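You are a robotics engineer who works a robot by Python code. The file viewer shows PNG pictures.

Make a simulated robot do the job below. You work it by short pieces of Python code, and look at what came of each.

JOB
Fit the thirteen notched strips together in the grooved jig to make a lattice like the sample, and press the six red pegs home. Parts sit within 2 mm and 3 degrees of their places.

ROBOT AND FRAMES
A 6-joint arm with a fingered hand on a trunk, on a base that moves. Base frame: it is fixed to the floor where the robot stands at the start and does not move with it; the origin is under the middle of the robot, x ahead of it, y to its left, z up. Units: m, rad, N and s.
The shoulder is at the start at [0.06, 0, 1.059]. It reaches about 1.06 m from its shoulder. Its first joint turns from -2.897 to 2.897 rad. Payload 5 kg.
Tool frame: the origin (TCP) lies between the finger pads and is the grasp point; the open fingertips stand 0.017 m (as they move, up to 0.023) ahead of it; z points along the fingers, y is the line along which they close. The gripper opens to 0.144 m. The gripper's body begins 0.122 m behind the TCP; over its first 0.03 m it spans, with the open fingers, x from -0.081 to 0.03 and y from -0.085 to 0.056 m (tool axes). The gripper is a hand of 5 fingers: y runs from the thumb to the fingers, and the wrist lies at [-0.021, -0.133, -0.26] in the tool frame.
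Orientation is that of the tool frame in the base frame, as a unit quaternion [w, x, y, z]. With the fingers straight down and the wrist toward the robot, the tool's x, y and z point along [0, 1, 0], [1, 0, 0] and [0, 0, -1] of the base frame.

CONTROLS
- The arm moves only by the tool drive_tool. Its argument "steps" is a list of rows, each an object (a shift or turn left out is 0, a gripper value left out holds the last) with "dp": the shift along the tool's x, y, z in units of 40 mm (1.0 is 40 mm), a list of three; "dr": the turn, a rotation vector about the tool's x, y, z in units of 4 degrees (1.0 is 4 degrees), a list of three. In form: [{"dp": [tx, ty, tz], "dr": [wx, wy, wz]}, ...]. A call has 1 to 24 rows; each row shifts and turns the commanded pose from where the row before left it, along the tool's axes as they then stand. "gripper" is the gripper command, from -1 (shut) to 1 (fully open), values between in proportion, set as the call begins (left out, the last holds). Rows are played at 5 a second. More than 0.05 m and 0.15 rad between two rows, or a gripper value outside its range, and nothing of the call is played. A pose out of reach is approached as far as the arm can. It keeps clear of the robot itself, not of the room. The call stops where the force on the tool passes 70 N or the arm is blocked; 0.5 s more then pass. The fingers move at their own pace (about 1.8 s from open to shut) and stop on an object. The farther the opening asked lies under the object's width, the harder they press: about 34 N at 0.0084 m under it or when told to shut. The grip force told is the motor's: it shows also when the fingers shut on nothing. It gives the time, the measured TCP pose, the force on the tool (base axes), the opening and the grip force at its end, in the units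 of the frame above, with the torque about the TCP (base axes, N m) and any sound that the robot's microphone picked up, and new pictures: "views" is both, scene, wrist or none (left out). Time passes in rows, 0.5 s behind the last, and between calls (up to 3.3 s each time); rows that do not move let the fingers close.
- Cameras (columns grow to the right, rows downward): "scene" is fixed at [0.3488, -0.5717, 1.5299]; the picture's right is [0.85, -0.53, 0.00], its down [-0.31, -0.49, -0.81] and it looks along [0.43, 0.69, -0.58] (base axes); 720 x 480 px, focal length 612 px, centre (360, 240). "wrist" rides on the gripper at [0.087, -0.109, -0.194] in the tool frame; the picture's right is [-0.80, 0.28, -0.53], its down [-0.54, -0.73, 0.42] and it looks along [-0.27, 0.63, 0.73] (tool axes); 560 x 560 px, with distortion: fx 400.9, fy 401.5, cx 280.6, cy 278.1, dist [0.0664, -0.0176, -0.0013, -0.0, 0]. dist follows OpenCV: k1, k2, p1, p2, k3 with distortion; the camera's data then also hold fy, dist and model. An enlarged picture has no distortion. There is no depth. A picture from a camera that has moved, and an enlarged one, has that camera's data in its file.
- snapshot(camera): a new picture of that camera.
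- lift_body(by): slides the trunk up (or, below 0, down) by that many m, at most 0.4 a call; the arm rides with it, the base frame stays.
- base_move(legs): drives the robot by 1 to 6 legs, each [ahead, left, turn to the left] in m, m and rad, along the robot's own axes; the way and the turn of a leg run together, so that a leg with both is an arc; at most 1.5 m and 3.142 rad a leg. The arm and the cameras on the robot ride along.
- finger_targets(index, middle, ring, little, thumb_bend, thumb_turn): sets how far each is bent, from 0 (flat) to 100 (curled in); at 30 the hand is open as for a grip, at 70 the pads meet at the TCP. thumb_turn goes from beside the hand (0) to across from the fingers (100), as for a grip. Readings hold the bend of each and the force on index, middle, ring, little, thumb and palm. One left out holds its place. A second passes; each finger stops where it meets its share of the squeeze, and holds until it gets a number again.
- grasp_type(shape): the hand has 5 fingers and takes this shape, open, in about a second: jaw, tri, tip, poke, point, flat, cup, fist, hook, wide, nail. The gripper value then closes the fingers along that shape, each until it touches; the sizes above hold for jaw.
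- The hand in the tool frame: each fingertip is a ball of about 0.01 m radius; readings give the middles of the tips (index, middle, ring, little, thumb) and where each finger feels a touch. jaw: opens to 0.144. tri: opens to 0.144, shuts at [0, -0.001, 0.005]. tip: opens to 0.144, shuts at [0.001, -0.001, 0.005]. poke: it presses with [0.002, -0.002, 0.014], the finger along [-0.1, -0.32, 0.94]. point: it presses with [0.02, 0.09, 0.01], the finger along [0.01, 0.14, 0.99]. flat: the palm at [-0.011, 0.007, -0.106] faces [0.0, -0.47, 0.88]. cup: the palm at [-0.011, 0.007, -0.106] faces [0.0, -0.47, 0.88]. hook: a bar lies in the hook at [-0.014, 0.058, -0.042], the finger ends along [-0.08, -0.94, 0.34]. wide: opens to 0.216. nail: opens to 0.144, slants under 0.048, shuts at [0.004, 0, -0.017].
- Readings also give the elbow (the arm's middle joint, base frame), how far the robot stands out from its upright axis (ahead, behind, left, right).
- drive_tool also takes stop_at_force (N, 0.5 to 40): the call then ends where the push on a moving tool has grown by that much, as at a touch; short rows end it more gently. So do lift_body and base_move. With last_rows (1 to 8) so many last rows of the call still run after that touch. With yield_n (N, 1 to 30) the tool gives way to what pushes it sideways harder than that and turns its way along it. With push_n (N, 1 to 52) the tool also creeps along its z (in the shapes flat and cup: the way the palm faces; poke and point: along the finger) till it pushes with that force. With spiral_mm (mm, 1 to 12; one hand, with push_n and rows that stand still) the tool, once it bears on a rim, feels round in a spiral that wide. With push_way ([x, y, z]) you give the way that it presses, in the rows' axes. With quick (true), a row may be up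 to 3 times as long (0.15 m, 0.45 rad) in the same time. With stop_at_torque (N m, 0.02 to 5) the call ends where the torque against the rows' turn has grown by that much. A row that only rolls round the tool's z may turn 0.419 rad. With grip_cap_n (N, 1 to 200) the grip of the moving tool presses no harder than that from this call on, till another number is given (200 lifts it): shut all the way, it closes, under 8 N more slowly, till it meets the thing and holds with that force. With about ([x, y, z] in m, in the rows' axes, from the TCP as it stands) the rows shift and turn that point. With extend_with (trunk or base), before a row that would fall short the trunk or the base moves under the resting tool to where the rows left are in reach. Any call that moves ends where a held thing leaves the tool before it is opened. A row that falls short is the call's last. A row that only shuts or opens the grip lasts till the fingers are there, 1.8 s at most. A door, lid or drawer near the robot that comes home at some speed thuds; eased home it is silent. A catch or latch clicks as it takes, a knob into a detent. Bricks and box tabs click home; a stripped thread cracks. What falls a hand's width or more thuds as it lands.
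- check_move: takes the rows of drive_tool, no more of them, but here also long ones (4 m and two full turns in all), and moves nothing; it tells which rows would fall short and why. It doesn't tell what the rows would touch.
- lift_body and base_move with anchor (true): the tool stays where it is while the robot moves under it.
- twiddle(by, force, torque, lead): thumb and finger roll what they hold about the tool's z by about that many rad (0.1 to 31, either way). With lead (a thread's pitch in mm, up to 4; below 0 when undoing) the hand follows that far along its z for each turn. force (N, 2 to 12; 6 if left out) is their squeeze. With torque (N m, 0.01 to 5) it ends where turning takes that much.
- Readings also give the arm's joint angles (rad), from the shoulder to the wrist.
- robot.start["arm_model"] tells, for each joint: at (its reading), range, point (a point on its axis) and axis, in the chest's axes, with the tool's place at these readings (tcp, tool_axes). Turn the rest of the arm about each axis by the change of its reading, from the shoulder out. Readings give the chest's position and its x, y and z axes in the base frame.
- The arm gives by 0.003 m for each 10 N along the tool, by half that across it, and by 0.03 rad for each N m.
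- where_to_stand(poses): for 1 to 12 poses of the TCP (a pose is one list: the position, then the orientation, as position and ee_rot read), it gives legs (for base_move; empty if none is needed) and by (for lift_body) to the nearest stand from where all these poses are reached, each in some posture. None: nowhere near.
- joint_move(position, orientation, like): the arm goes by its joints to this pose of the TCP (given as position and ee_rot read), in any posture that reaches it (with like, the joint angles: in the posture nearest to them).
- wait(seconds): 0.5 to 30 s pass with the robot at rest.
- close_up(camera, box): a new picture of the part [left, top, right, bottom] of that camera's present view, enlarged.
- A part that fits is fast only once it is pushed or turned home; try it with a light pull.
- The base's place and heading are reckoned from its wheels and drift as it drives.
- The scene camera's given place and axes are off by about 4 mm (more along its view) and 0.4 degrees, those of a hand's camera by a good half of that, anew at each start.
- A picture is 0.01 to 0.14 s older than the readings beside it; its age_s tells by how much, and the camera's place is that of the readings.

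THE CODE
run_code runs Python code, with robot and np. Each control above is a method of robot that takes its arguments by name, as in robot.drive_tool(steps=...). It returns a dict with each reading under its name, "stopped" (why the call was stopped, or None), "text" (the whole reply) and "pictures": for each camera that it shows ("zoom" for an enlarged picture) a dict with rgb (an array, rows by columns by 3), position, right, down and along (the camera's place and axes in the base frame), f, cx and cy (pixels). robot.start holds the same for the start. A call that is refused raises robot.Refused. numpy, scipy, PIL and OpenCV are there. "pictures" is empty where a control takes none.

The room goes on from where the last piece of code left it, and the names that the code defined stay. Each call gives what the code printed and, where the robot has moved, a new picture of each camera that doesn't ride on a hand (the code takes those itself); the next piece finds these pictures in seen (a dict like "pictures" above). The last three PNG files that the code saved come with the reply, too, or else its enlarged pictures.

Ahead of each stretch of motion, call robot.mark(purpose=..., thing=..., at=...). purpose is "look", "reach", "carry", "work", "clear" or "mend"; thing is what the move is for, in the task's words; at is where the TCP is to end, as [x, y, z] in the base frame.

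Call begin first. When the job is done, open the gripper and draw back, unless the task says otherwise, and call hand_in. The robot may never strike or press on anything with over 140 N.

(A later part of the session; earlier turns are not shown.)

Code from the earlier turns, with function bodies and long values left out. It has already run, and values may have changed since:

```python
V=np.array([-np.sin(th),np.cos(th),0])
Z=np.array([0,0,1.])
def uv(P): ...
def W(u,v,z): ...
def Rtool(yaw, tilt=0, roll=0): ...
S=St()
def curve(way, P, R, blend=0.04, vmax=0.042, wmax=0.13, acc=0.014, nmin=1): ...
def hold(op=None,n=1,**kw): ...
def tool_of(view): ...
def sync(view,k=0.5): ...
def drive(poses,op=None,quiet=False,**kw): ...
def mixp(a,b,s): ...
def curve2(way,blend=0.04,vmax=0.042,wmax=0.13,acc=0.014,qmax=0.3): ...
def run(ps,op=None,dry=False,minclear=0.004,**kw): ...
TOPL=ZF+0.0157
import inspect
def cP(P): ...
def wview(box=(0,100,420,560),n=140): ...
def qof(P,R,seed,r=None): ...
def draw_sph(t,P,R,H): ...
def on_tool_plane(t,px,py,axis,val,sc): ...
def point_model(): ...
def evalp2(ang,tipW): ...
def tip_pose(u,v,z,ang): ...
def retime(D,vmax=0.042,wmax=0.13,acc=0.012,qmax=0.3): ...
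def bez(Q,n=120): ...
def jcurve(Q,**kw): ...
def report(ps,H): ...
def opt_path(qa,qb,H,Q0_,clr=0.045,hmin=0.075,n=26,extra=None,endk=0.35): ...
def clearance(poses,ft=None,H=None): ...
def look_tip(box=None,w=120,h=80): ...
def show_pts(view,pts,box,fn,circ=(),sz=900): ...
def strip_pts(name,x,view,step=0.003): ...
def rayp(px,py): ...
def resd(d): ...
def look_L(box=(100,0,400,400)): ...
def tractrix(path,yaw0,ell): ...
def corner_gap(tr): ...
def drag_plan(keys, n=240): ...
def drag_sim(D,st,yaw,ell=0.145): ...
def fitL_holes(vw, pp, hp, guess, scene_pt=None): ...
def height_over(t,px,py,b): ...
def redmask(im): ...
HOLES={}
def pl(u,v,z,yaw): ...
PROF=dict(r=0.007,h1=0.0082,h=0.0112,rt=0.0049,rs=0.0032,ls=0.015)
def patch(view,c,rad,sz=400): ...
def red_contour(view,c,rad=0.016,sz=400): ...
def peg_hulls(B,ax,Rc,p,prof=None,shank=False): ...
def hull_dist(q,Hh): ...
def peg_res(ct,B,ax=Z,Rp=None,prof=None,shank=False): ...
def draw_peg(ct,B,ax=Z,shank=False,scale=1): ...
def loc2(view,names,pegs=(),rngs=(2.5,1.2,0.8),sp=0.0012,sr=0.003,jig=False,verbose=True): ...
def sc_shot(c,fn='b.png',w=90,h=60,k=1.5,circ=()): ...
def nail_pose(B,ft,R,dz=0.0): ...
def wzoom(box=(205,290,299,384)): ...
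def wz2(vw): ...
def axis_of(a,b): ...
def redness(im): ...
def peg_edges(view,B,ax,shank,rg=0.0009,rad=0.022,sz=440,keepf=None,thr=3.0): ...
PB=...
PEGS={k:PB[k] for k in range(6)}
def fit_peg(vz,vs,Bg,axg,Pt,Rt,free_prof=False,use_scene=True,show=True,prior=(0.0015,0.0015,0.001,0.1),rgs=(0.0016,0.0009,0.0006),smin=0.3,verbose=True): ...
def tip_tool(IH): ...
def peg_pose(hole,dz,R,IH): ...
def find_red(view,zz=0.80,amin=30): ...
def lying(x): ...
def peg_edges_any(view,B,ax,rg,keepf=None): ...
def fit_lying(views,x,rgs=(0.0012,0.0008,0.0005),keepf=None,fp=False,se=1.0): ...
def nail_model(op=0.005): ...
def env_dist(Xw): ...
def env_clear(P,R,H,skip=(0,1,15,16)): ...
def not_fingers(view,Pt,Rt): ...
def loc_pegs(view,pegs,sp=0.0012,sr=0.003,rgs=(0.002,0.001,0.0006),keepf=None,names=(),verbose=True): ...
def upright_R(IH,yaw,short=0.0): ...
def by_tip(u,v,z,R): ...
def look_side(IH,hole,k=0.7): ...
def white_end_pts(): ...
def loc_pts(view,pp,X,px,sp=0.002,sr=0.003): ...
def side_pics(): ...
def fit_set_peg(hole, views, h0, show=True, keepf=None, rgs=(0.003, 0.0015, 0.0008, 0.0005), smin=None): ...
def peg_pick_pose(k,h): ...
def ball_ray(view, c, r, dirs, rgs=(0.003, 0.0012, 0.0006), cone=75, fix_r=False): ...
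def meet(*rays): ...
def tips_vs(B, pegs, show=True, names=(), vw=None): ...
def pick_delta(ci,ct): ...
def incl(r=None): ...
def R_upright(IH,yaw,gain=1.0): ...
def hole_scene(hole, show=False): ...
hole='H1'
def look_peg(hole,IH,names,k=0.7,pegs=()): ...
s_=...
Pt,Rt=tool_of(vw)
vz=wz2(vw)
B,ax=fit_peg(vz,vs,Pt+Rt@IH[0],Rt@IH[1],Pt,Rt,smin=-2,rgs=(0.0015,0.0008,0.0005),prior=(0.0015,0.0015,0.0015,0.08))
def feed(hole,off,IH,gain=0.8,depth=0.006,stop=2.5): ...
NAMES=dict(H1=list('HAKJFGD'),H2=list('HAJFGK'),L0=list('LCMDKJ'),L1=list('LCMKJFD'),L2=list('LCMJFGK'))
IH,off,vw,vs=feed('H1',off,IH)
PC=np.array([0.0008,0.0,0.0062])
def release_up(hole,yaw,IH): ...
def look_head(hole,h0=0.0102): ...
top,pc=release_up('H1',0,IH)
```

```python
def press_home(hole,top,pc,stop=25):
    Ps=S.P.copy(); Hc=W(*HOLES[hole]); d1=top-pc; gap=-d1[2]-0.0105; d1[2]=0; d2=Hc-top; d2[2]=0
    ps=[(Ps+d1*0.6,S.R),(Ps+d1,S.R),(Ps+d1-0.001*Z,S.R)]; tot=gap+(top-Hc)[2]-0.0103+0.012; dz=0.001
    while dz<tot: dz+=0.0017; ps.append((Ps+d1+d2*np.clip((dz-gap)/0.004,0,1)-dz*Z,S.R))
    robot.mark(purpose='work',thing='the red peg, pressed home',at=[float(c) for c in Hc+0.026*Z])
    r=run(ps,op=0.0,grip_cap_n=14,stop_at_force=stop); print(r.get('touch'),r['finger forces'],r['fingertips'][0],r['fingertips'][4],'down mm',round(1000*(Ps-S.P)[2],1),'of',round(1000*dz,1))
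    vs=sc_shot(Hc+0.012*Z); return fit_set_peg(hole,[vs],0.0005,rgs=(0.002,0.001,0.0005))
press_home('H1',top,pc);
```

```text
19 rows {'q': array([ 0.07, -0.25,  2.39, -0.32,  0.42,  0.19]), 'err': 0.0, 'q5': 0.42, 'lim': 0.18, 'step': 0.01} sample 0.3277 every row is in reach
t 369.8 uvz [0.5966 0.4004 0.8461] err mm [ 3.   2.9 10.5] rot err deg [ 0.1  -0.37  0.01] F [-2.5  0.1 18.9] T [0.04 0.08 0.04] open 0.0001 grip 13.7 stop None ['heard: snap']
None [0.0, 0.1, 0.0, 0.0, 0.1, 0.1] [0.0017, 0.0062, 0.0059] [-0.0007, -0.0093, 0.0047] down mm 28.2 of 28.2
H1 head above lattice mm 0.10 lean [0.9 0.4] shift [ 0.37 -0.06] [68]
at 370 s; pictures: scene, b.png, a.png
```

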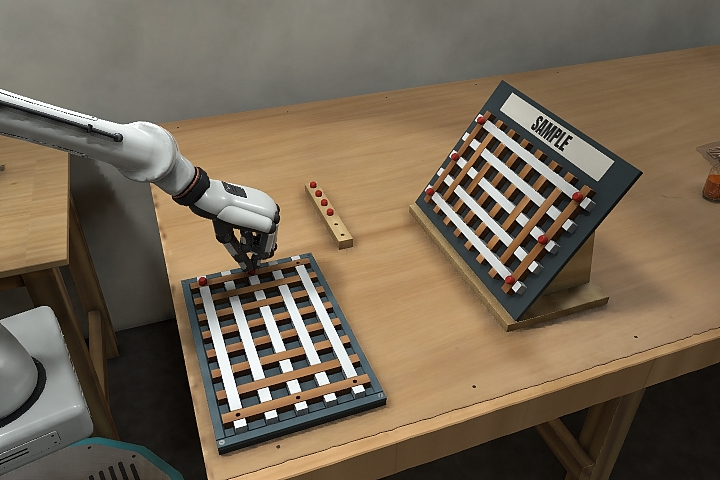

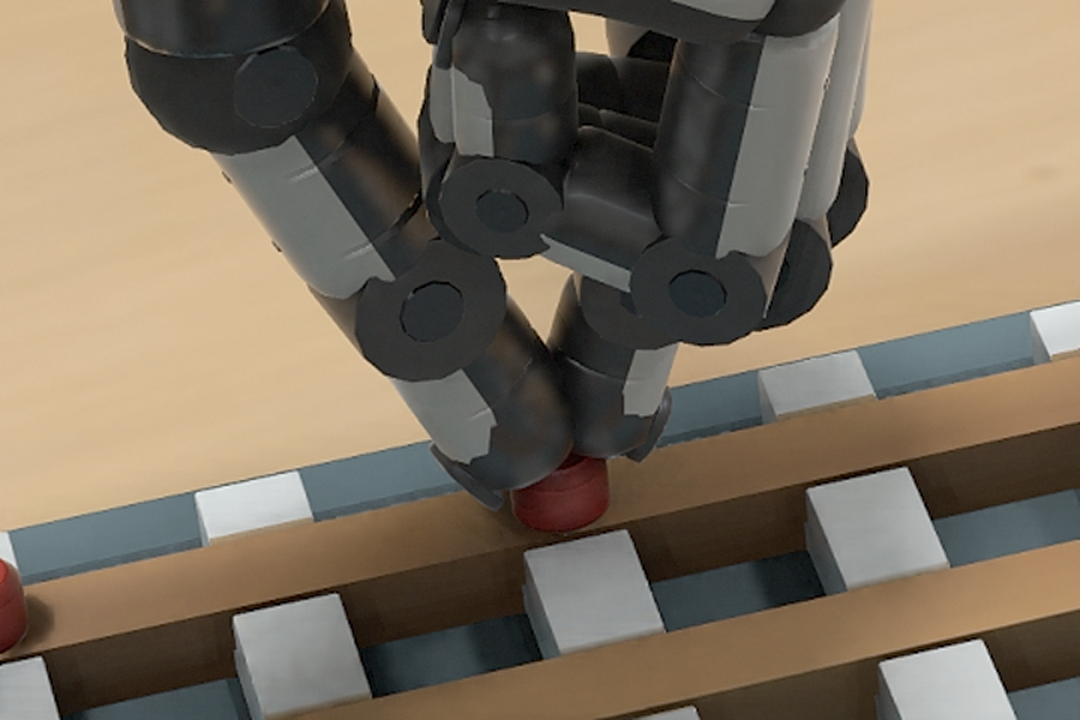

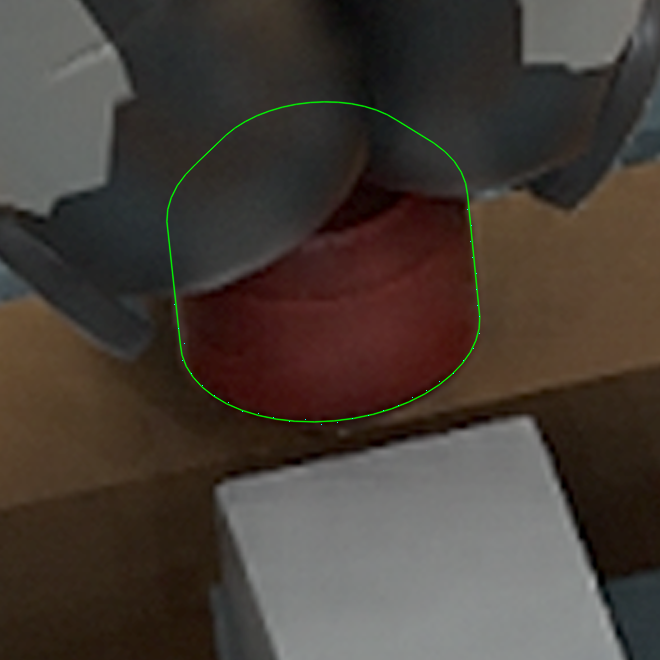

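```python
RP_=Rtool(-0.23,0,-0.6); PCO=np.array([0.0002,0.0002,0.0063]); D0=np.r_[W(-0.0011,-0.0007,0),0,0,0]
def to_peg(k,nm,wmax=0.125):
    Pg=PB[k]+0.0098*Z-RP_@PCO; Ph=Pg+0.024*Z
    ps=curve2([(S.P+0.04*Z,S.R),(Ph+0.016*Z,RP_),(Ph,RP_)],0.025,0.042,wmax,0.011,0.3)
    robot.mark(purpose='reach',thing='the %s red peg'%nm,at=[float(c) for c in Pg])
    r=run(ps+[ps[-1]])
    pegs=[j for j in range(k,min(6,k+3))]
    vw=wview((0,140,420,560)); vw.d=D0.copy(); loc_pegs(vw,pegs,rgs=(0.003,0.0015,0.0008,0.0006),keepf=not_fingers(vw,*tool_of(vw))); sync(vw,1.0)
    Pd=Pg+0.0016*Z
    ps=curve([(Pd+0.013*Z,RP_),(Pd,RP_)],S.P,S.R,vmax=0.005,acc=0.002,blend=0.003)
    r=run(ps+[ps[-1]],op=0.021,stop_at_force=3); print(r.get('touch'),r['fingertips'][0],r['fingertips'][4])
    ci,ct,vw,vs=tips_vs(PB[k],pegs); sync(vw,0.5); d=pick_delta(ci,ct)+0.0002*Z; print('to go',(uv(d)*1000).round(2)); return d
d=to_peg(2,'third')
```

```text
12 rows {'q': array([-0.15,  0.35,  1.65, -0.57,  0.65,  0.47]), 'err': 0.0, 'q5': 0.45, 'lim': 0.19, 'step': 0.12} sample 0.1439 every row is in reach
t 372.8 uvz [0.7951 0.5438 0.8569] err mm [0.6 0.5 1.3] rot err deg [ 0.23 -0.03 -0.19] F [0.5 0.2 0.1] T [ 0.01 -0.01  0.01] open 0.0001 grip 14.1 stop None []
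loc pegs [65, 120, 129] {} med 0.04 d [-1.88 -0.95  0.8 ] [-0.02  0.12 -0.07]
vision-cmd mm [0.04 0.63 1.09] deg [ 0.2   0.18 -0.23]
8 rows {'q': array([-0.15,  0.36,  1.68, -0.59,  0.59,  0.52]), 'err': 0.0, 'q5': 0.59, 'lim': 0.88, 'step': 0.01} sample 0.1372 every row is in reach
t 374.6 uvz [0.7965 0.543  0.8327] err mm [ 2.1 -0.3 -0.5] rot err deg [ 0.02 -0.46 -0.36] F [-0.1  0.2  0.3] T [ 0.   -0.01  0.02] open 0.021 grip 0.1 stop None []
None [0.0016, 0.0209, 0.0061] [0.0004, -0.022, 0.0048]
loc pegs [92, 124, 130] {} med 0.05 d [-1.94 -0.95  0.8 ] [ 0.03  0.11 -0.03]
index from peg [22.4 -0.7  9.6] thumb [-21.3  -1.6  10.7] miss 0.15 bias [-0.9  1.   1.1] [-0.9  0.2  0.6]
vision-cmd mm [ 0.7  -0.97 -1.24] deg [-0.06 -0.33 -0.18]
to go [-1.33  1.12 -0.47]
at 375 s; pictures: scene, b.png, a.png
```

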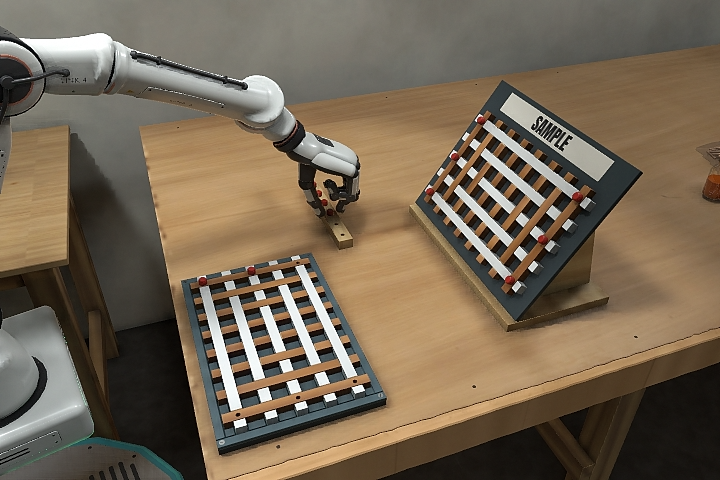

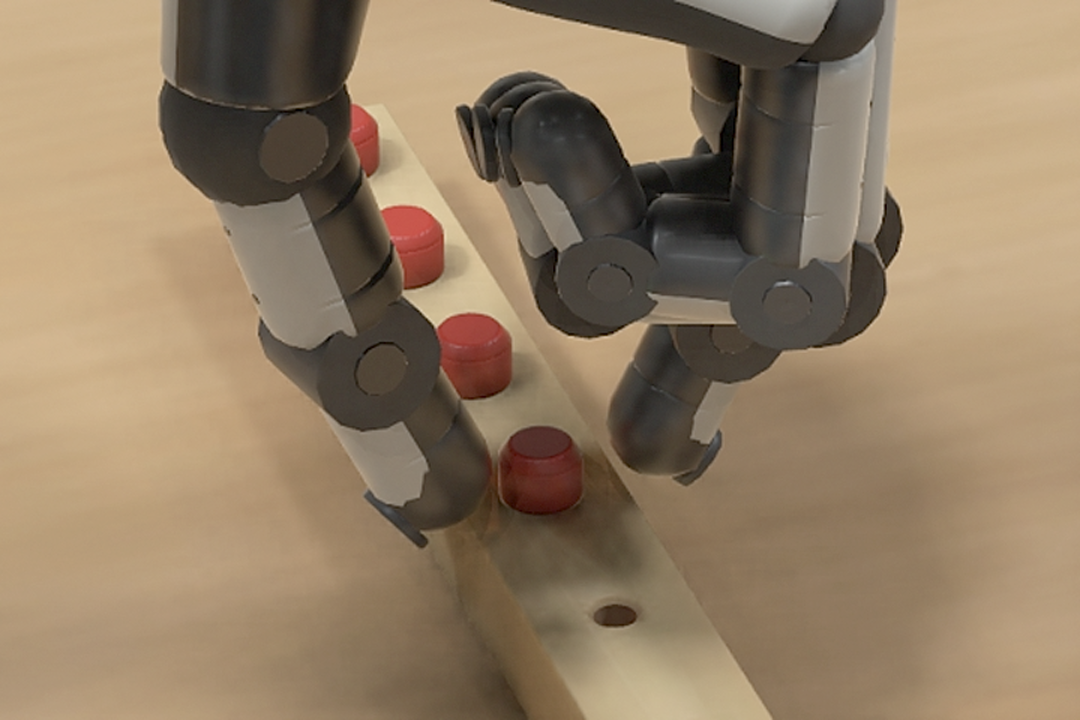

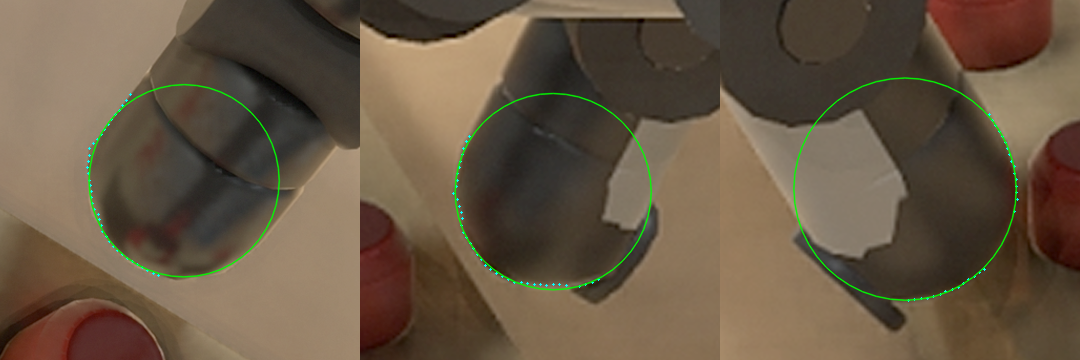

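```python
def close_on(k,d):
    Pg=S.P+d*np.array([1,1,1])-0.0003*V
    r=drive([(Pg,S.R)]*3,op=0.0,grip_cap_n=6); print(r.get('touch'),r['finger forces'],r['fingertips'][0],r['fingertips'][4],incl())
    if r['grasp_force']<2: r=hold(None,n=2); print(r.get('touch'),r['finger forces'],incl())
    pegs=[j for j in range(k+1,min(6,k+3))] or [k]
    ci,ct,vw,vs=tips_vs(PB[k],pegs); sync(vw,0.5); Pt,Rt=tool_of(vw)
    return ci,ct,((PB[k]-Pt)@Rt,Z@Rt)
ci,ct,IH=close_on(2,d); print(IH)
```

```text
t 375.7 uvz [0.795  0.5427 0.8329] err mm [ 1.5 -0.9  0.8] rot err deg [ 0.05 -0.29 -0.26] F [ 0.2 -0.5 -0.4] T [ 0.02  0.   -0.04] open 0.0111 grip 5.8 stop None []
[[0.002, 0.0071, 0.0082], None, None, None, [0.0014, -0.0068, 0.0062]] [5.2, 0.0, 0.0, 0.1, 5.1, 0.0] [0.0016, 0.0154, 0.0068] [-0.0001, -0.0166, 0.0033] [(10.0, 3.0, 8.4), (16.0, 9.0, 10.3)]
loc pegs [121, 130] {} med 0.03 d [-1.48 -0.82  0.6 ] [-0.07  0.09 -0.04]
index from peg [15.2 -0.3  9.7] thumb [-16.1  -1.7  11.5] miss 0.36 bias [-0.7  0.5  0.4] [-0.7  1.3  1.6]
vision-cmd mm [ 0.37 -1.17  0.06] deg [ 0.   -0.19 -0.12]
(array([0.0011, 0.0006, 0.0167]), array([-0.0004,  0.0167, -0.9999]))
at 376 s; pictures: scene, b.png, a.png
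```

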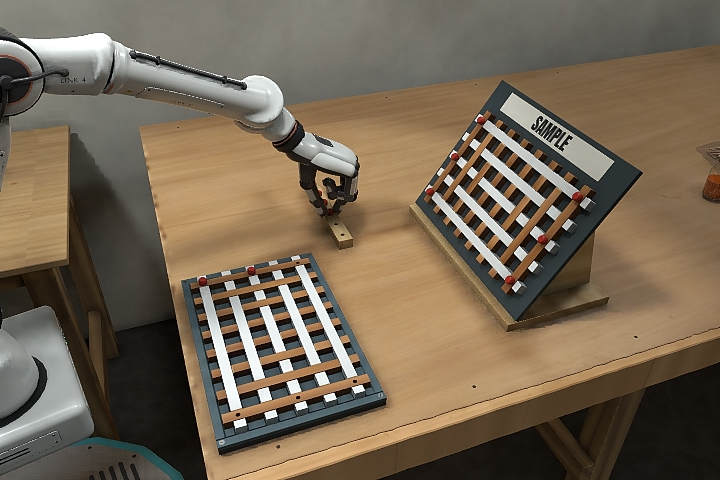

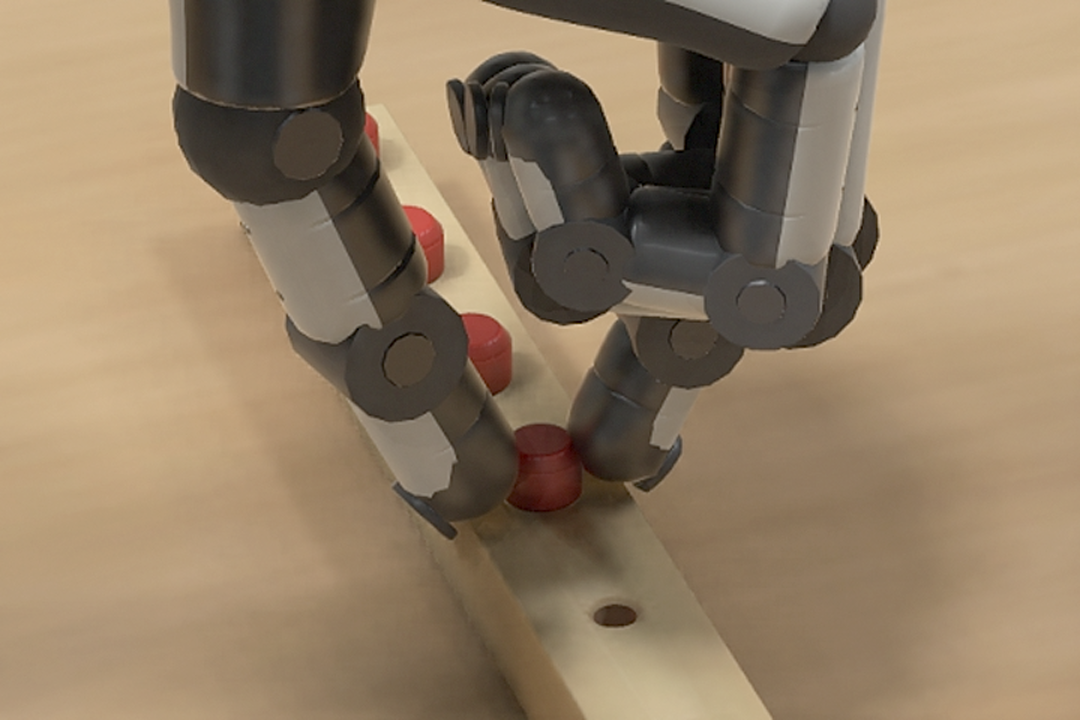

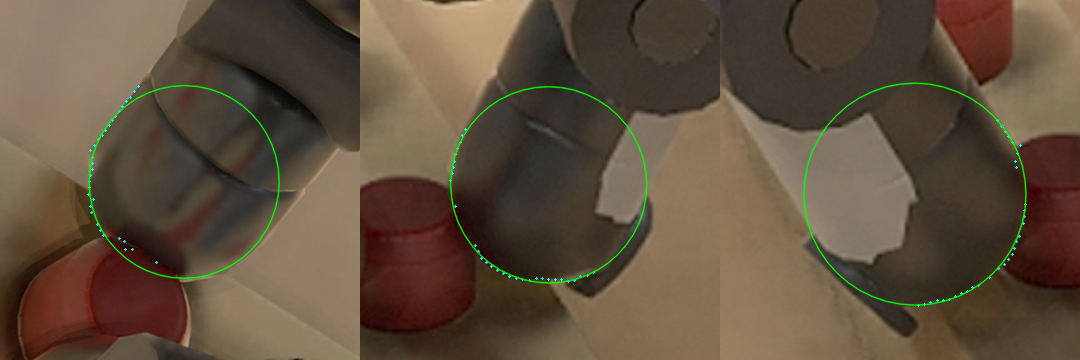

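```python
def carry_peg(k,nm,hole,IH,yaw,via=(),vmax=0.035):
    PEGS.pop(k,None); Rg=R_upright(IH,yaw); Ph,_=peg_pose(hole,0.004,Rg,IH); Pl=S.P+0.016*Z
    up=[(S.P+dz*Z,S.R) for dz in (0.003,0.009,0.016)]; Ps=S.P; S.P=Pl
    way=[(Pl+0.024*Z,S.R)]+[(W(u,v,z)-mixp((Ps,S.R),(Ph,Rg),s)[1]@tip_tool(IH),mixp((Ps,S.R),(Ph,Rg),s)[1]) for u,v,z,s in via]+[(Ph+0.016*Z,Rg),(Ph,Rg)]
    ps=up+curve2(way,0.02 if not via else 0.04,vmax,0.12,0.009,0.3); S.P=Ps
    print('tip heights',[round(1000*float((P+R@tip_tool(IH))[2]-TOPL)) for P,R in ps])
    robot.mark(purpose='carry',thing='the %s red peg'%nm,at=[float(c) for c in Ph-0.008*Z])
    r=run(ps+[ps[-1]]*(len(ps)<24)); print(r.get('touch'),r['finger forces'],incl())
    assert not r['stopped']
    return look_peg(hole,IH,NAMES[hole])
IH,off,vw,vs=carry_peg(2,'third','H2',IH,0)
```

```text
tip heights [-17, -11, -4, 2, 16, 20, 20, 20, 20, 20, 20, 10, 4]
14 rows {'q': array([ 0.1 , -0.04,  2.13, -0.27,  0.46,  0.1 ]), 'err': 0.0, 'q5': 0.46, 'lim': 0.43, 'step': 0.09} sample 0.1389 every row is in reach
t 377.0 uvz [0.7934 0.5438 0.847 ] err mm [-0.2  0.7  0. ] rot err deg [ 0.05 -0.2  -0.2 ] F [1.  0.3 0.4] T [-0.01  0.02  0.01] open 0.0001 grip 3.8 stop stopped in row 5: the held thing left the tool; the commanded pose is now the measured one []
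None [0.0, 0.0, 0.0, 0.0, 0.0, 0.0] []
Traceback (most recent call last):
  File "code197", line 11, in <module>
    IH,off,vw,vs=carry_peg(2,'third','H2',IH,0)
                 ~~~~~~~~~^^^^^^^^^^^^^^^^^^^^^
  File "code197", line 9, in carry_peg
    assert not r['stopped']
           ^^^^^^^^^^^^^^^^
AssertionError
at 377 s; pictures: scene
```

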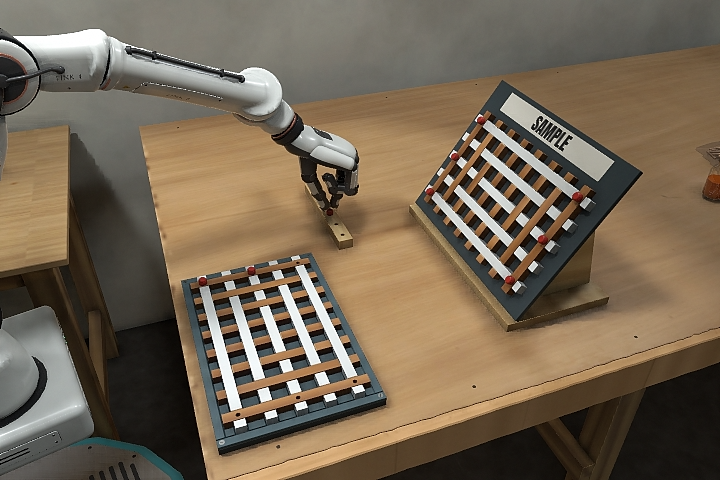

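```python
PEGS[2]=PB[2]
vw=wview((0,140,420,560)); vw.d=D0.copy(); loc_pegs(vw,(3,4),rgs=(0.003,0.0015,0.0008,0.0006)); sync(vw,1.0); Pt,Rt=tool_of(vw)
vs=sc_shot(PB[2]+0.01*Z,w=72,h=48)
HOLES['tmp']=uv(PB[2]); fit_set_peg('tmp',[vs],0.0005); print(S.r['text'])
```

```text
loc pegs [121, 130] {} med 0.03 d [-1.67  0.34  1.51] [ 0.05  0.07 -0.07]
vision-cmd mm [-0.44  0.64 -0.92] deg [-0.07 -0.06 -0.09]
tmp head above lattice mm 0.09 lean [-0.8 -0.1] shift [-0.4   0.13] [127]
clock: 377.0
position: [0.8852, 0.3797, 0.847]
ee_rot: [0.007, 0.775, 0.632, 0.006]
contact_force: [1.0, 0.1, 0.4]
torque: [-0.01, 0.02, 0.01]
opening: 0.0001
grasp_force: 3.8
shape: tip
bend: [68.0, 93.0, 95.0, 96.0, 70.0, 100.0]
finger forces: [0.0, 0.0, 0.0, 0.0, 0.0, 0.0]
fingertips: [[0.0018, 0.0104, 0.0061], [-0.012, -0.0061, -0.0668], [-0.0345, -0.0102, -0.0788], [-0.0513, -0.0116, -0.0879], [0.0004, -0.0099, 0.0035]]
joint angles: [-0.152, 0.347, 0.0, 1.672, -0.6, 0.618, 0.518]
elbow: [0.3626, 0.3259, 1.2481]
joints allow a turn about the tool's z of: [1.745, -0.175]
trunk travel left (down, up): [-0.338, 0.252]
robot x, y, heading: [0.1493, 0.3004, 0.011]
stands out: [0.797, 0.319, 0.319, 0.319]
chest position: [0.1499, 0.2993, 0.9278]
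chest axes: [[1.0, 0.0097, -0.0012], [-0.0097, 1.0, -0.0006], [0.0012, 0.0006, 1.0]]
stopped in row 5: the held thing left the tool; the commanded pose is now the measured one
at 377 s; pictures: b.png, a.png
```

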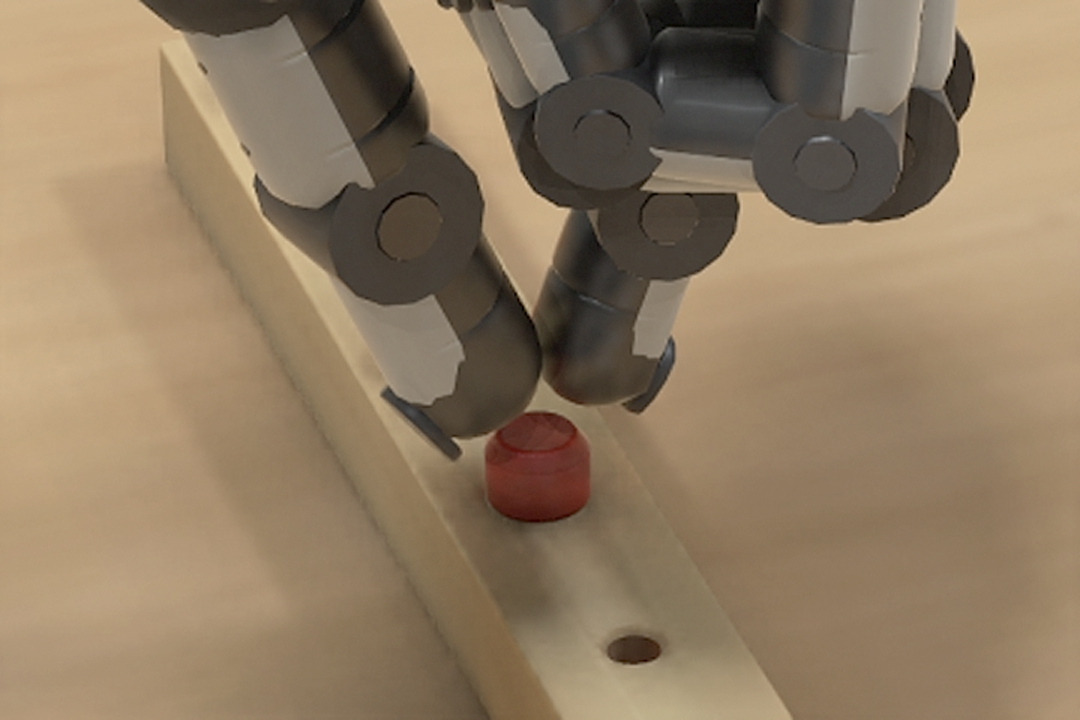

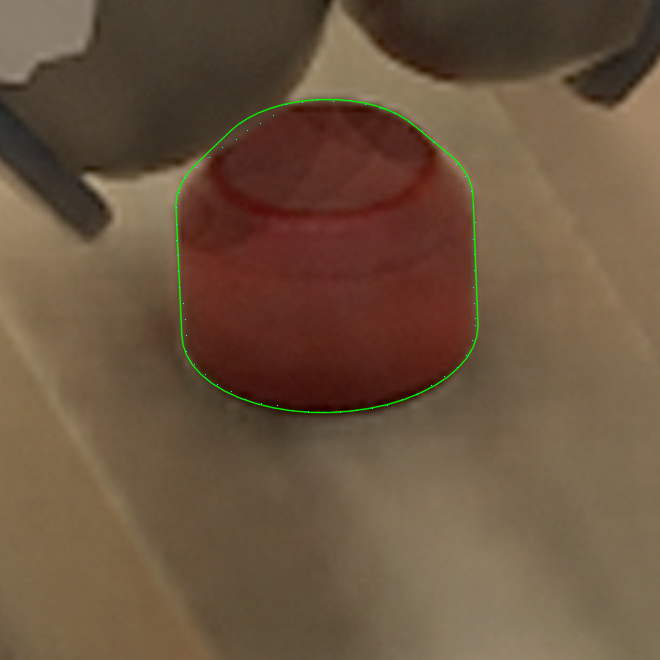

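```python
def down_to_peg(k,pegs,wait=1):
    Pd=PB[k]+0.0106*Z-RP_@PCO
    ps=[(S.P,S.R)]*wait+curve([(Pd+0.6*(S.P-Pd)[2]*Z,RP_),(Pd,RP_)],S.P,S.R,vmax=0.005,acc=0.002,blend=0.003)
    r=run(ps+[ps[-1]],op=0.021,stop_at_force=3); print(r.get('touch'),r['fingertips'][0],r['fingertips'][4])
    ci,ct,vw,vs=tips_vs(PB[k],pegs); sync(vw,0.5); d=pick_delta(ci,ct)+0.0004*Z; print('to go',(uv(d)*1000).round(2)); return d
def close_seat(k,d):
    Pg=S.P+d-0.0001*V
    ps=[(Pg,S.R)]*4+[(Pg-0.0014*j*Z,S.R) for j in range(1,7)]
    r=run(ps,op=0.0,grip_cap_n=6,stop_at_force=10); print(r.get('touch'),r['finger forces'],r['fingertips'][0],r['fingertips'][4],incl(),'down',round(1000*(Pg-S.P)[2],1))
    pegs=[j for j in range(k+1,min(6,k+3))] or [k]
    ci,ct,vw,vs=tips_vs(PB[k],pegs); Pt,Rt=tool_of(vw); print('vision-cmd',(uv(Pt-S.P)*1000).round(1))
    return ci,ct,((PB[k]-Pt)@Rt,Z@Rt),vw
robot.mark(purpose='mend',thing='the third red peg, gripped anew',at=[float(c) for c in PB[2]+0.0098*Z-RP_@PCO])
d=down_to_peg(2,(2,3,4))
if np.linalg.norm(d)<0.003: ci,ct,IH,vw=close_seat(2,d)
```

```text
7 rows {'q': array([-0.15,  0.36,  1.68, -0.59,  0.59,  0.52]), 'err': 0.0, 'q5': 0.59, 'lim': 0.88, 'step': 0.01} sample 0.137 every row is in reach
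t 379.2 uvz [0.7943 0.542  0.8323] err mm [-0.2 -1.3 -0.1] rot err deg [ 0.02 -0.46 -0.36] F [-0.3  0.5  0.2] T [-0.01  0.03 -0.01] open 0.0226 grip 0.0 stop None []
None [0.0005, 0.0208, 0.006] [-0.0003, -0.0224, 0.004]
loc pegs [106, 123, 129] {} med 0.06 d [-0.76 -0.47  1.02] [-0.2   0.03  0.11]
index from peg [20.  -0.9 11.3] thumb [-22.5  -1.5  12.2] miss 0.67 bias [-1.  -0.3  0.6] [-1.   0.5  1. ]
vision-cmd mm [-0.4  -0.07  0.64] deg [-0.2  -0.24 -0.02]
to go [ 0.54  1.16 -1.83]
10 rows {'q': array([-0.15,  0.38,  1.69, -0.61,  0.57,  0.56]), 'err': 0.0, 'q5': 0.57, 'lim': 0.87, 'step': 0.01} sample 0.1347 every row is in reach
t 381.8 uvz [0.7965 0.5441 0.8308] err mm [ 1.7 -0.3  0. ] rot err deg [ 0.18 -0.08  0.3 ] F [-1.1 -0.8  2.4] T [-0.01  0.02  0.  ] open 0.0134 grip 6.3 stop stopped in row 10: the force on the tool changed by as much as was asked; the commanded pose now lies on the row's line, as far along as the tool got []
[[0.0005, 0.0065, 0.0083], None, None, None, [0.0, -0.0088, 0.0072]] [5.5, 0.1, 0.0, 0.1, 5.7, 0.0] [0.0015, 0.0133, 0.0048] [0.0005, -0.018, 0.0034] [(27.0, -8.0, 7.7), (22.0, -3.0, 10.0)] down 0.1
loc pegs [123, 129] {} med 0.04 d [-0.98 -0.65  0.61] [-0.02  0.05 -0.1 ]
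index from peg [15.3  1.7  9.2] thumb [-15.8   0.6  10.1] miss 0.55 bias [-0.2  1.   1.9] [-0.2  1.2  1.9]
vision-cmd [ 0.8 -0.5  0.4]
at 382 s; pictures: scene, b.png, a.png
```

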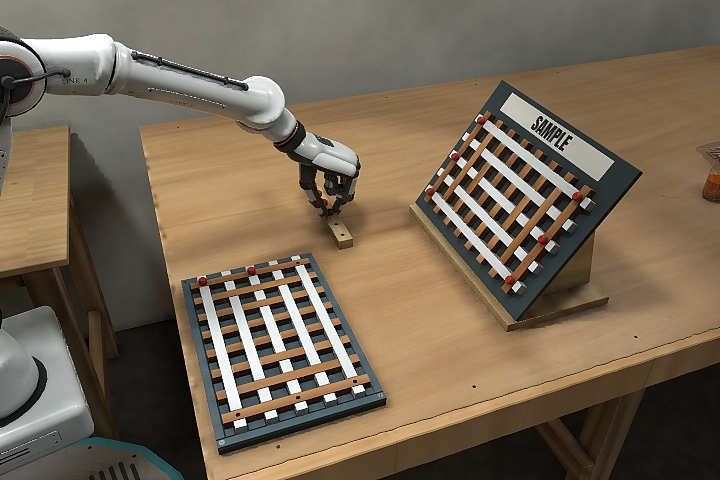

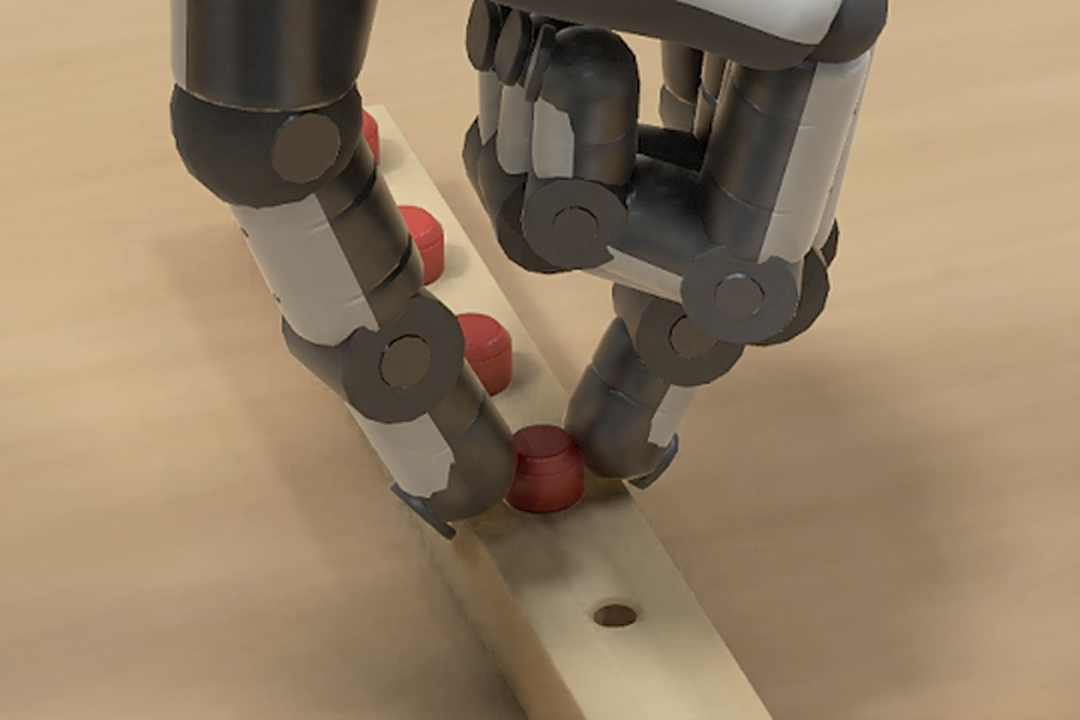

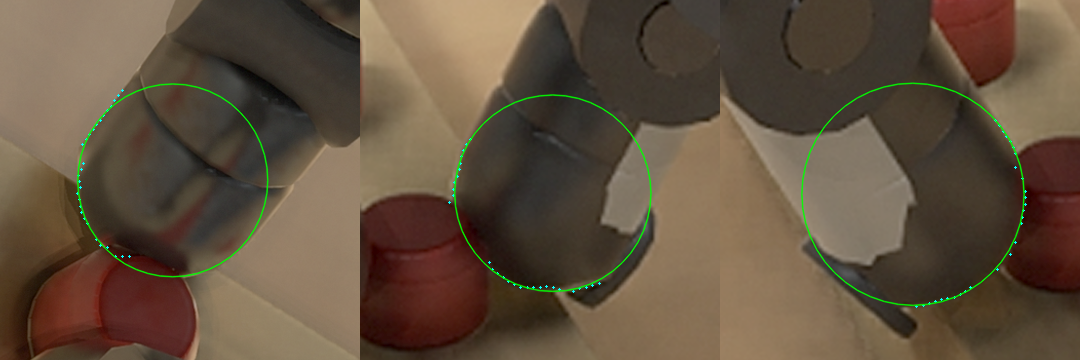

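```python
def draw_out(k,nm,hole,IH,relief=(0,0),cap=8):
    rl=W(relief[0],relief[1],0)
    ps=[(S.P+dz*Z+rl*min(1,dz/0.002),S.R) for dz in (0.001,0.003,0.006,0.010,0.015,0.021,0.025)]
    robot.mark(purpose='carry',thing='the %s red peg'%nm,at=[float(c) for c in W(*HOLES[hole])+0.025*Z])
    r=run(ps,grip_cap_n=cap); print(r.get('touch'),r['finger forces'],incl()); assert not r['stopped']
    pegs=[j for j in range(k+1,min(6,k+3))]
    vw=wview((0,140,420,560)); vw.d=D0.copy()
    if pegs: loc_pegs(vw,pegs); sync(vw,0.8)
    Pt,Rt=tool_of(vw); vz=wz2(vw); vs=sc_shot(Pt+Rt@IH[0])
    B,ax=fit_peg(vz,vs,Pt+Rt@IH[0],Rt@IH[1],Pt,Rt,smin=-2,rgs=(0.003,0.0015,0.0008,0.0005),prior=(0.002,0.002,0.002,0.15))
    return (B-Pt)@Rt,ax@Rt
print(IH[0]*1000); sync(vw,0.5)
IH=draw_out(2,'third','H2',IH,relief=(-0.0005,-0.0007))
```

```text
[-0.3598 -1.101  15.7136]
vision-cmd mm [ 0.78 -0.51  0.4 ] deg [ 0.25 -0.2   0.35]
7 rows {'q': array([-0.15,  0.34,  1.66, -0.57,  0.64,  0.47]), 'err': 0.0, 'q5': 0.58, 'lim': 0.88, 'step': 0.01} sample 0.1367 every row is in reach
t 383.5 uvz [0.7944 0.5434 0.8547] err mm [-0.3  0.1 -1.3] rot err deg [ 0.14 -0.06  0.05] F [-0.3 -0.4  0.4] T [ 0.02  0.   -0.02] open 0.0118 grip 8.2 stop None []
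[[0.0001, 0.0064, 0.0065], None, None, None, [0.0004, -0.009, 0.0069]] [6.5, 0.0, 0.0, 0.0, 6.2, 0.0] [(5.0, -9.0, 7.4), (20.0, 6.0, 8.7)]
loc pegs [121, 130] {} med 0.05 d [-1.04 -0.17 -0.29] [ 0.04  0.09 -0.08]
vision-cmd mm [-0.91 -0.38 -0.15] deg [ 0.08 -0.09  0.12]
peg base in tool [-0.32 -0.39 16.56] tip in tool [-0.38 -0.54 30.56] lean uv deg [-0.3  0.1] n 56 116 med 0.07
at 384 s; pictures: scene, b.png, a.png
```

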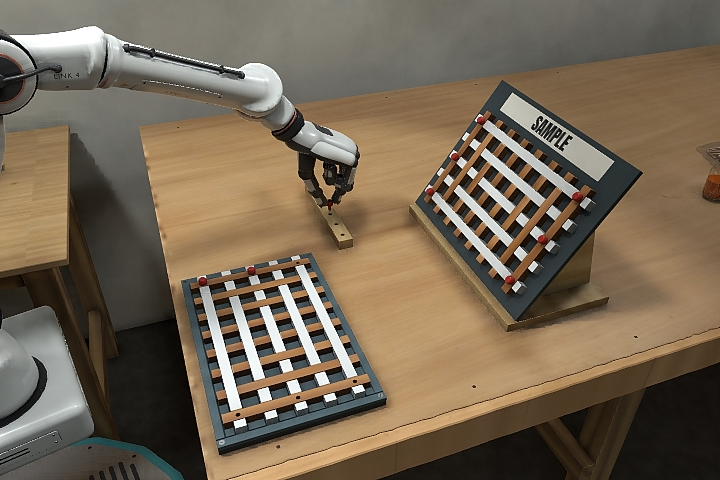

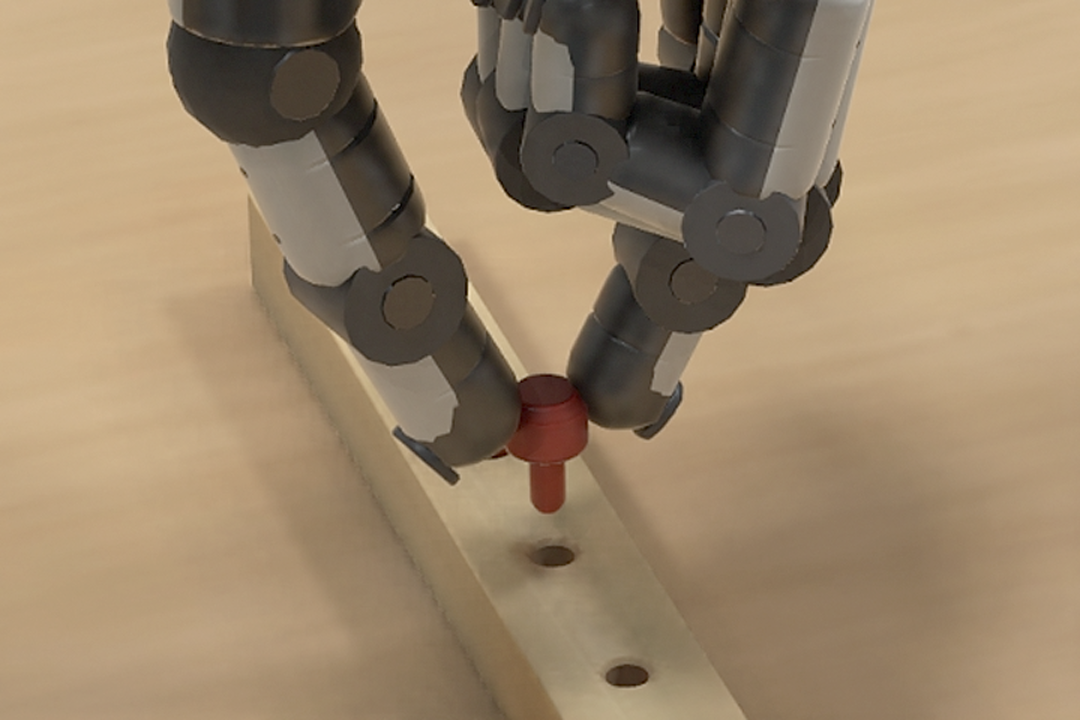

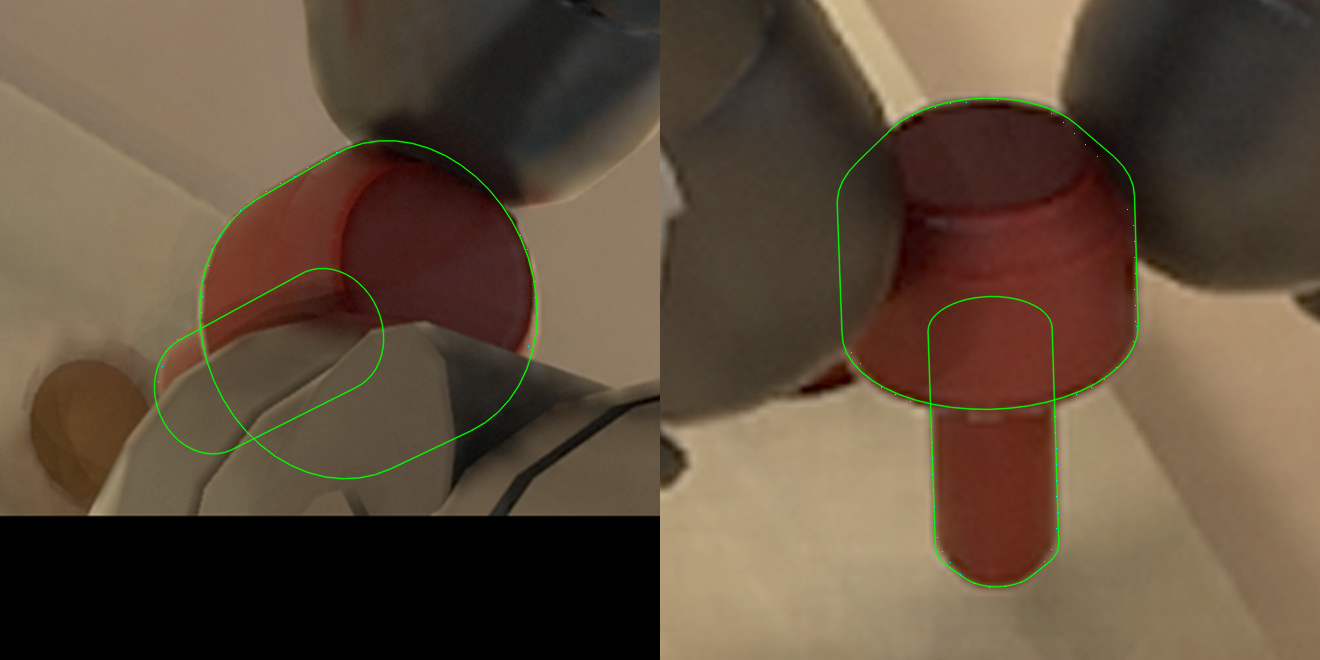

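```python
def carry_peg(k,nm,hole,IH,yaw,via=(),vmax=0.038,cap=4):
    PEGS.pop(k,None); Rg=R_upright(IH,yaw); Ph,_=peg_pose(hole,0.004,Rg,IH); T0=uv(S.P+S.R@tip_tool(IH))
    via=[(T0[0]-0.012,T0[1]-0.012,0.836,0.03)]+list(via)
    way=[(W(u,v,z)-mixp((S.P,S.R),(Ph,Rg),s)[1]@tip_tool(IH),mixp((S.P,S.R),(Ph,Rg),s)[1]) for u,v,z,s in via]+[(Ph+0.012*Z,Rg),(Ph,Rg)]
    ps=curve2(way,0.04,vmax,0.12,0.010,0.3); print('tip heights',[round(1000*float((P+R@tip_tool(IH))[2]-TOPL)) for P,R in ps])
    robot.mark(purpose='carry',thing='the %s red peg'%nm,at=[float(c) for c in Ph-0.008*Z])
    r=run(ps+[ps[-1]],grip_cap_n=cap); print(r.get('touch'),r['finger forces'],incl())
    assert not r['stopped']
    return look_peg(hole,IH,NAMES[hole])
IH,off,vw,vs=carry_peg(2,'third','H2',IH,0)
```

```text
tip heights [8, 14, 15, 15, 16, 16, 16, 10, 4]
10 rows {'q': array([ 0.1 , -0.04,  2.12, -0.26,  0.47,  0.09]), 'err': 0.0, 'q5': 0.47, 'lim': 0.44, 'step': 0.09} sample 0.1491 every row is in reach
t 385.7 uvz [0.6809 0.3993 0.8528] err mm [-1.   1.  -2.9] rot err deg [-0.25  0.08 -0.43] F [ 0.3  0.8 -0.4] T [-0.02  0.02 -0.02] open 0.0089 grip 3.9 stop None []
[[0.0003, 0.0057, 0.0081], None, None, None, [0.0005, -0.0076, 0.0085]] [3.3, 0.0, 0.0, 0.0, 3.0, 0.0] [(16.0, -11.0, 9.0), (25.0, -4.0, 10.4)]
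loc {'H': 18, 'A': 11, 'J': 14, 'F': 45, 'G': 37} [] med 0.11 d [-0.08 -0.63 -0.17] [0.07 0.19 0.04]
vision-cmd mm [-0.83  0.17 -3.86] deg [-0.24  0.27 -0.32]
peg base in tool [ 0.39 -0.97 16.37] tip in tool [ 0.28 -1.03 30.37] lean uv deg [-0.1  0.5] n 56 119 med 0.07
tip off hole mm [-1.47  0.71  0.33]
at 386 s; pictures: scene, b.png, a.png
```

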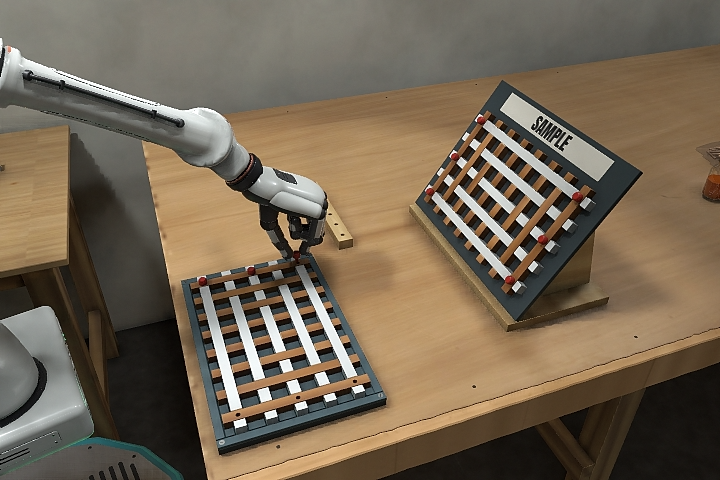

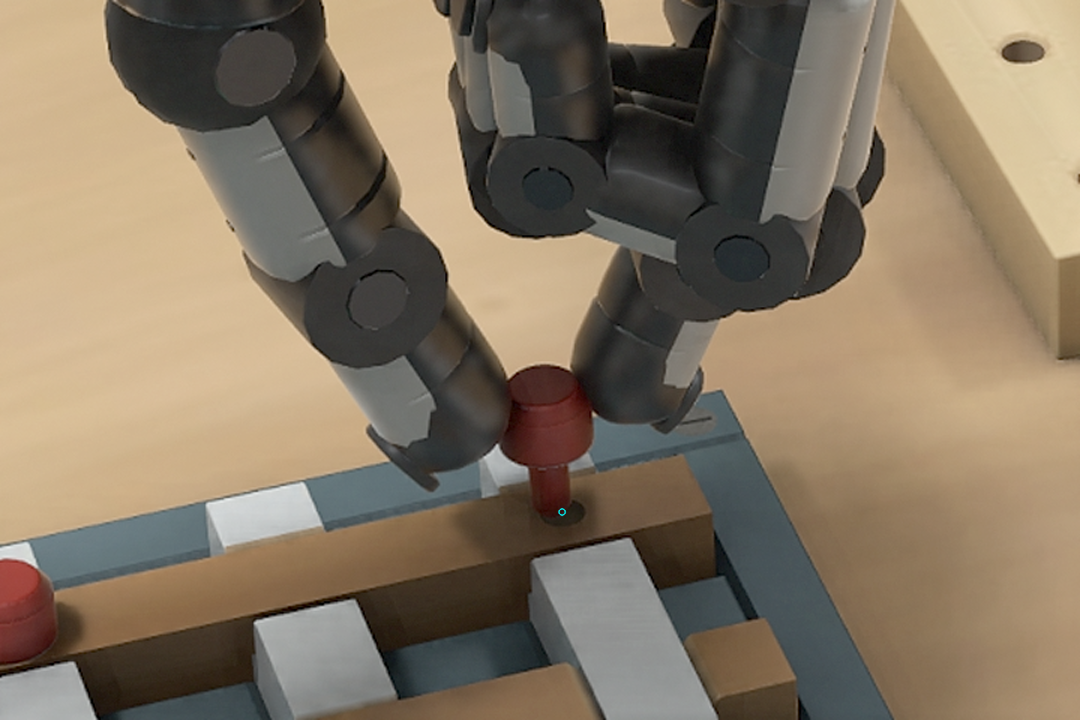

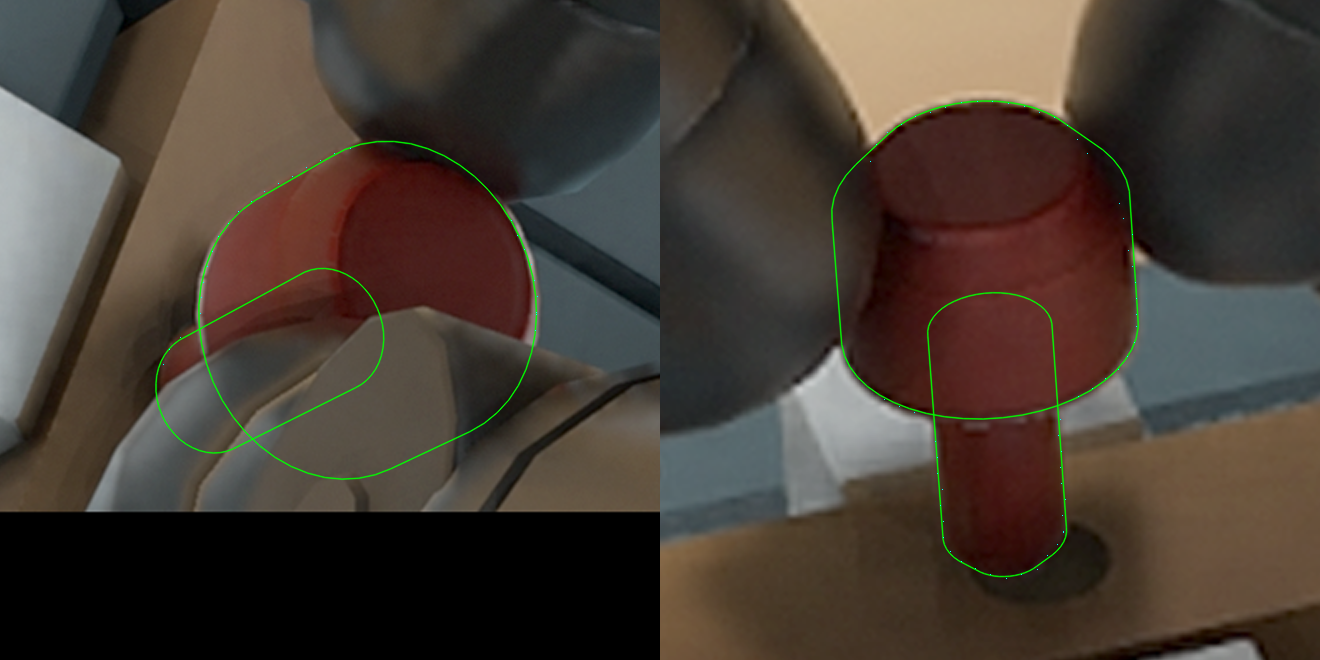

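```python
def feed(hole,off,IH,gain=0.85,depth=0.006,stop=2.5):
    Ps=S.P.copy(); d=-gain*W(off[0],off[1],0); tot=off[2]+depth; n=int(np.ceil(tot/0.0013))
    pre=[(Ps+d+0.0003*Z,S.R)]*2 if off[2]<0.002 else []
    ps=pre+[(Ps+d*(1 if pre else min(1,k/1.5))-Z*tot*k/n,S.R) for k in range(1,n+1)]
    robot.mark(purpose='work',thing='the red peg into its hole',at=[float(c) for c in ps[-1][0]])
    r=run(ps,stop_at_force=stop); print(r.get('touch'),r['finger forces'])
    return look_peg(hole,IH,NAMES[hole],k=0.5)
IH,off,vw,vs=feed('H2',off,IH)
```

```text
7 rows {'q': array([ 0.1 , -0.02,  2.13, -0.28,  0.45,  0.12]), 'err': 0.0, 'q5': 0.45, 'lim': 0.44, 'step': 0.03} sample 0.2473 every row is in reach
t 388.7 uvz [0.6843 0.3993 0.8494] err mm [1.8 1.6 0. ] rot err deg [-0.16 -0.2  -0.21] F [-0.1 -0.   1. ] T [-0.01 -0.03  0.  ] open 0.0088 grip 3.5 stop stopped in row 7: the force on the tool changed by as much as was asked; the commanded pose now lies on the row's line, as far along as the tool got []
[[0.0003, 0.0063, 0.0086], None, None, None, [0.0015, -0.008, 0.0081]] [3.2, 0.1, 0.0, 0.0, 3.5, 0.0]
loc {'H': 18, 'A': 10, 'J': 14, 'F': 47, 'G': 39} [] med 0.11 d [ 1.17 -2.11 -0.52] [ 0.05  0.13 -0.07]
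vision-cmd mm [ 1.65  0.36 -1.53] deg [-0.16 -0.06 -0.16]
peg base in tool [ 0.59 -1.39 15.84] tip in tool [ 1.84 -1.86 29.78] lean uv deg [ 1.4 -5. ] n 48 111 med 0.06
tip off hole mm [ 0.93  1.93 -3.03]
at 389 s; pictures: scene, b.png, a.png
```

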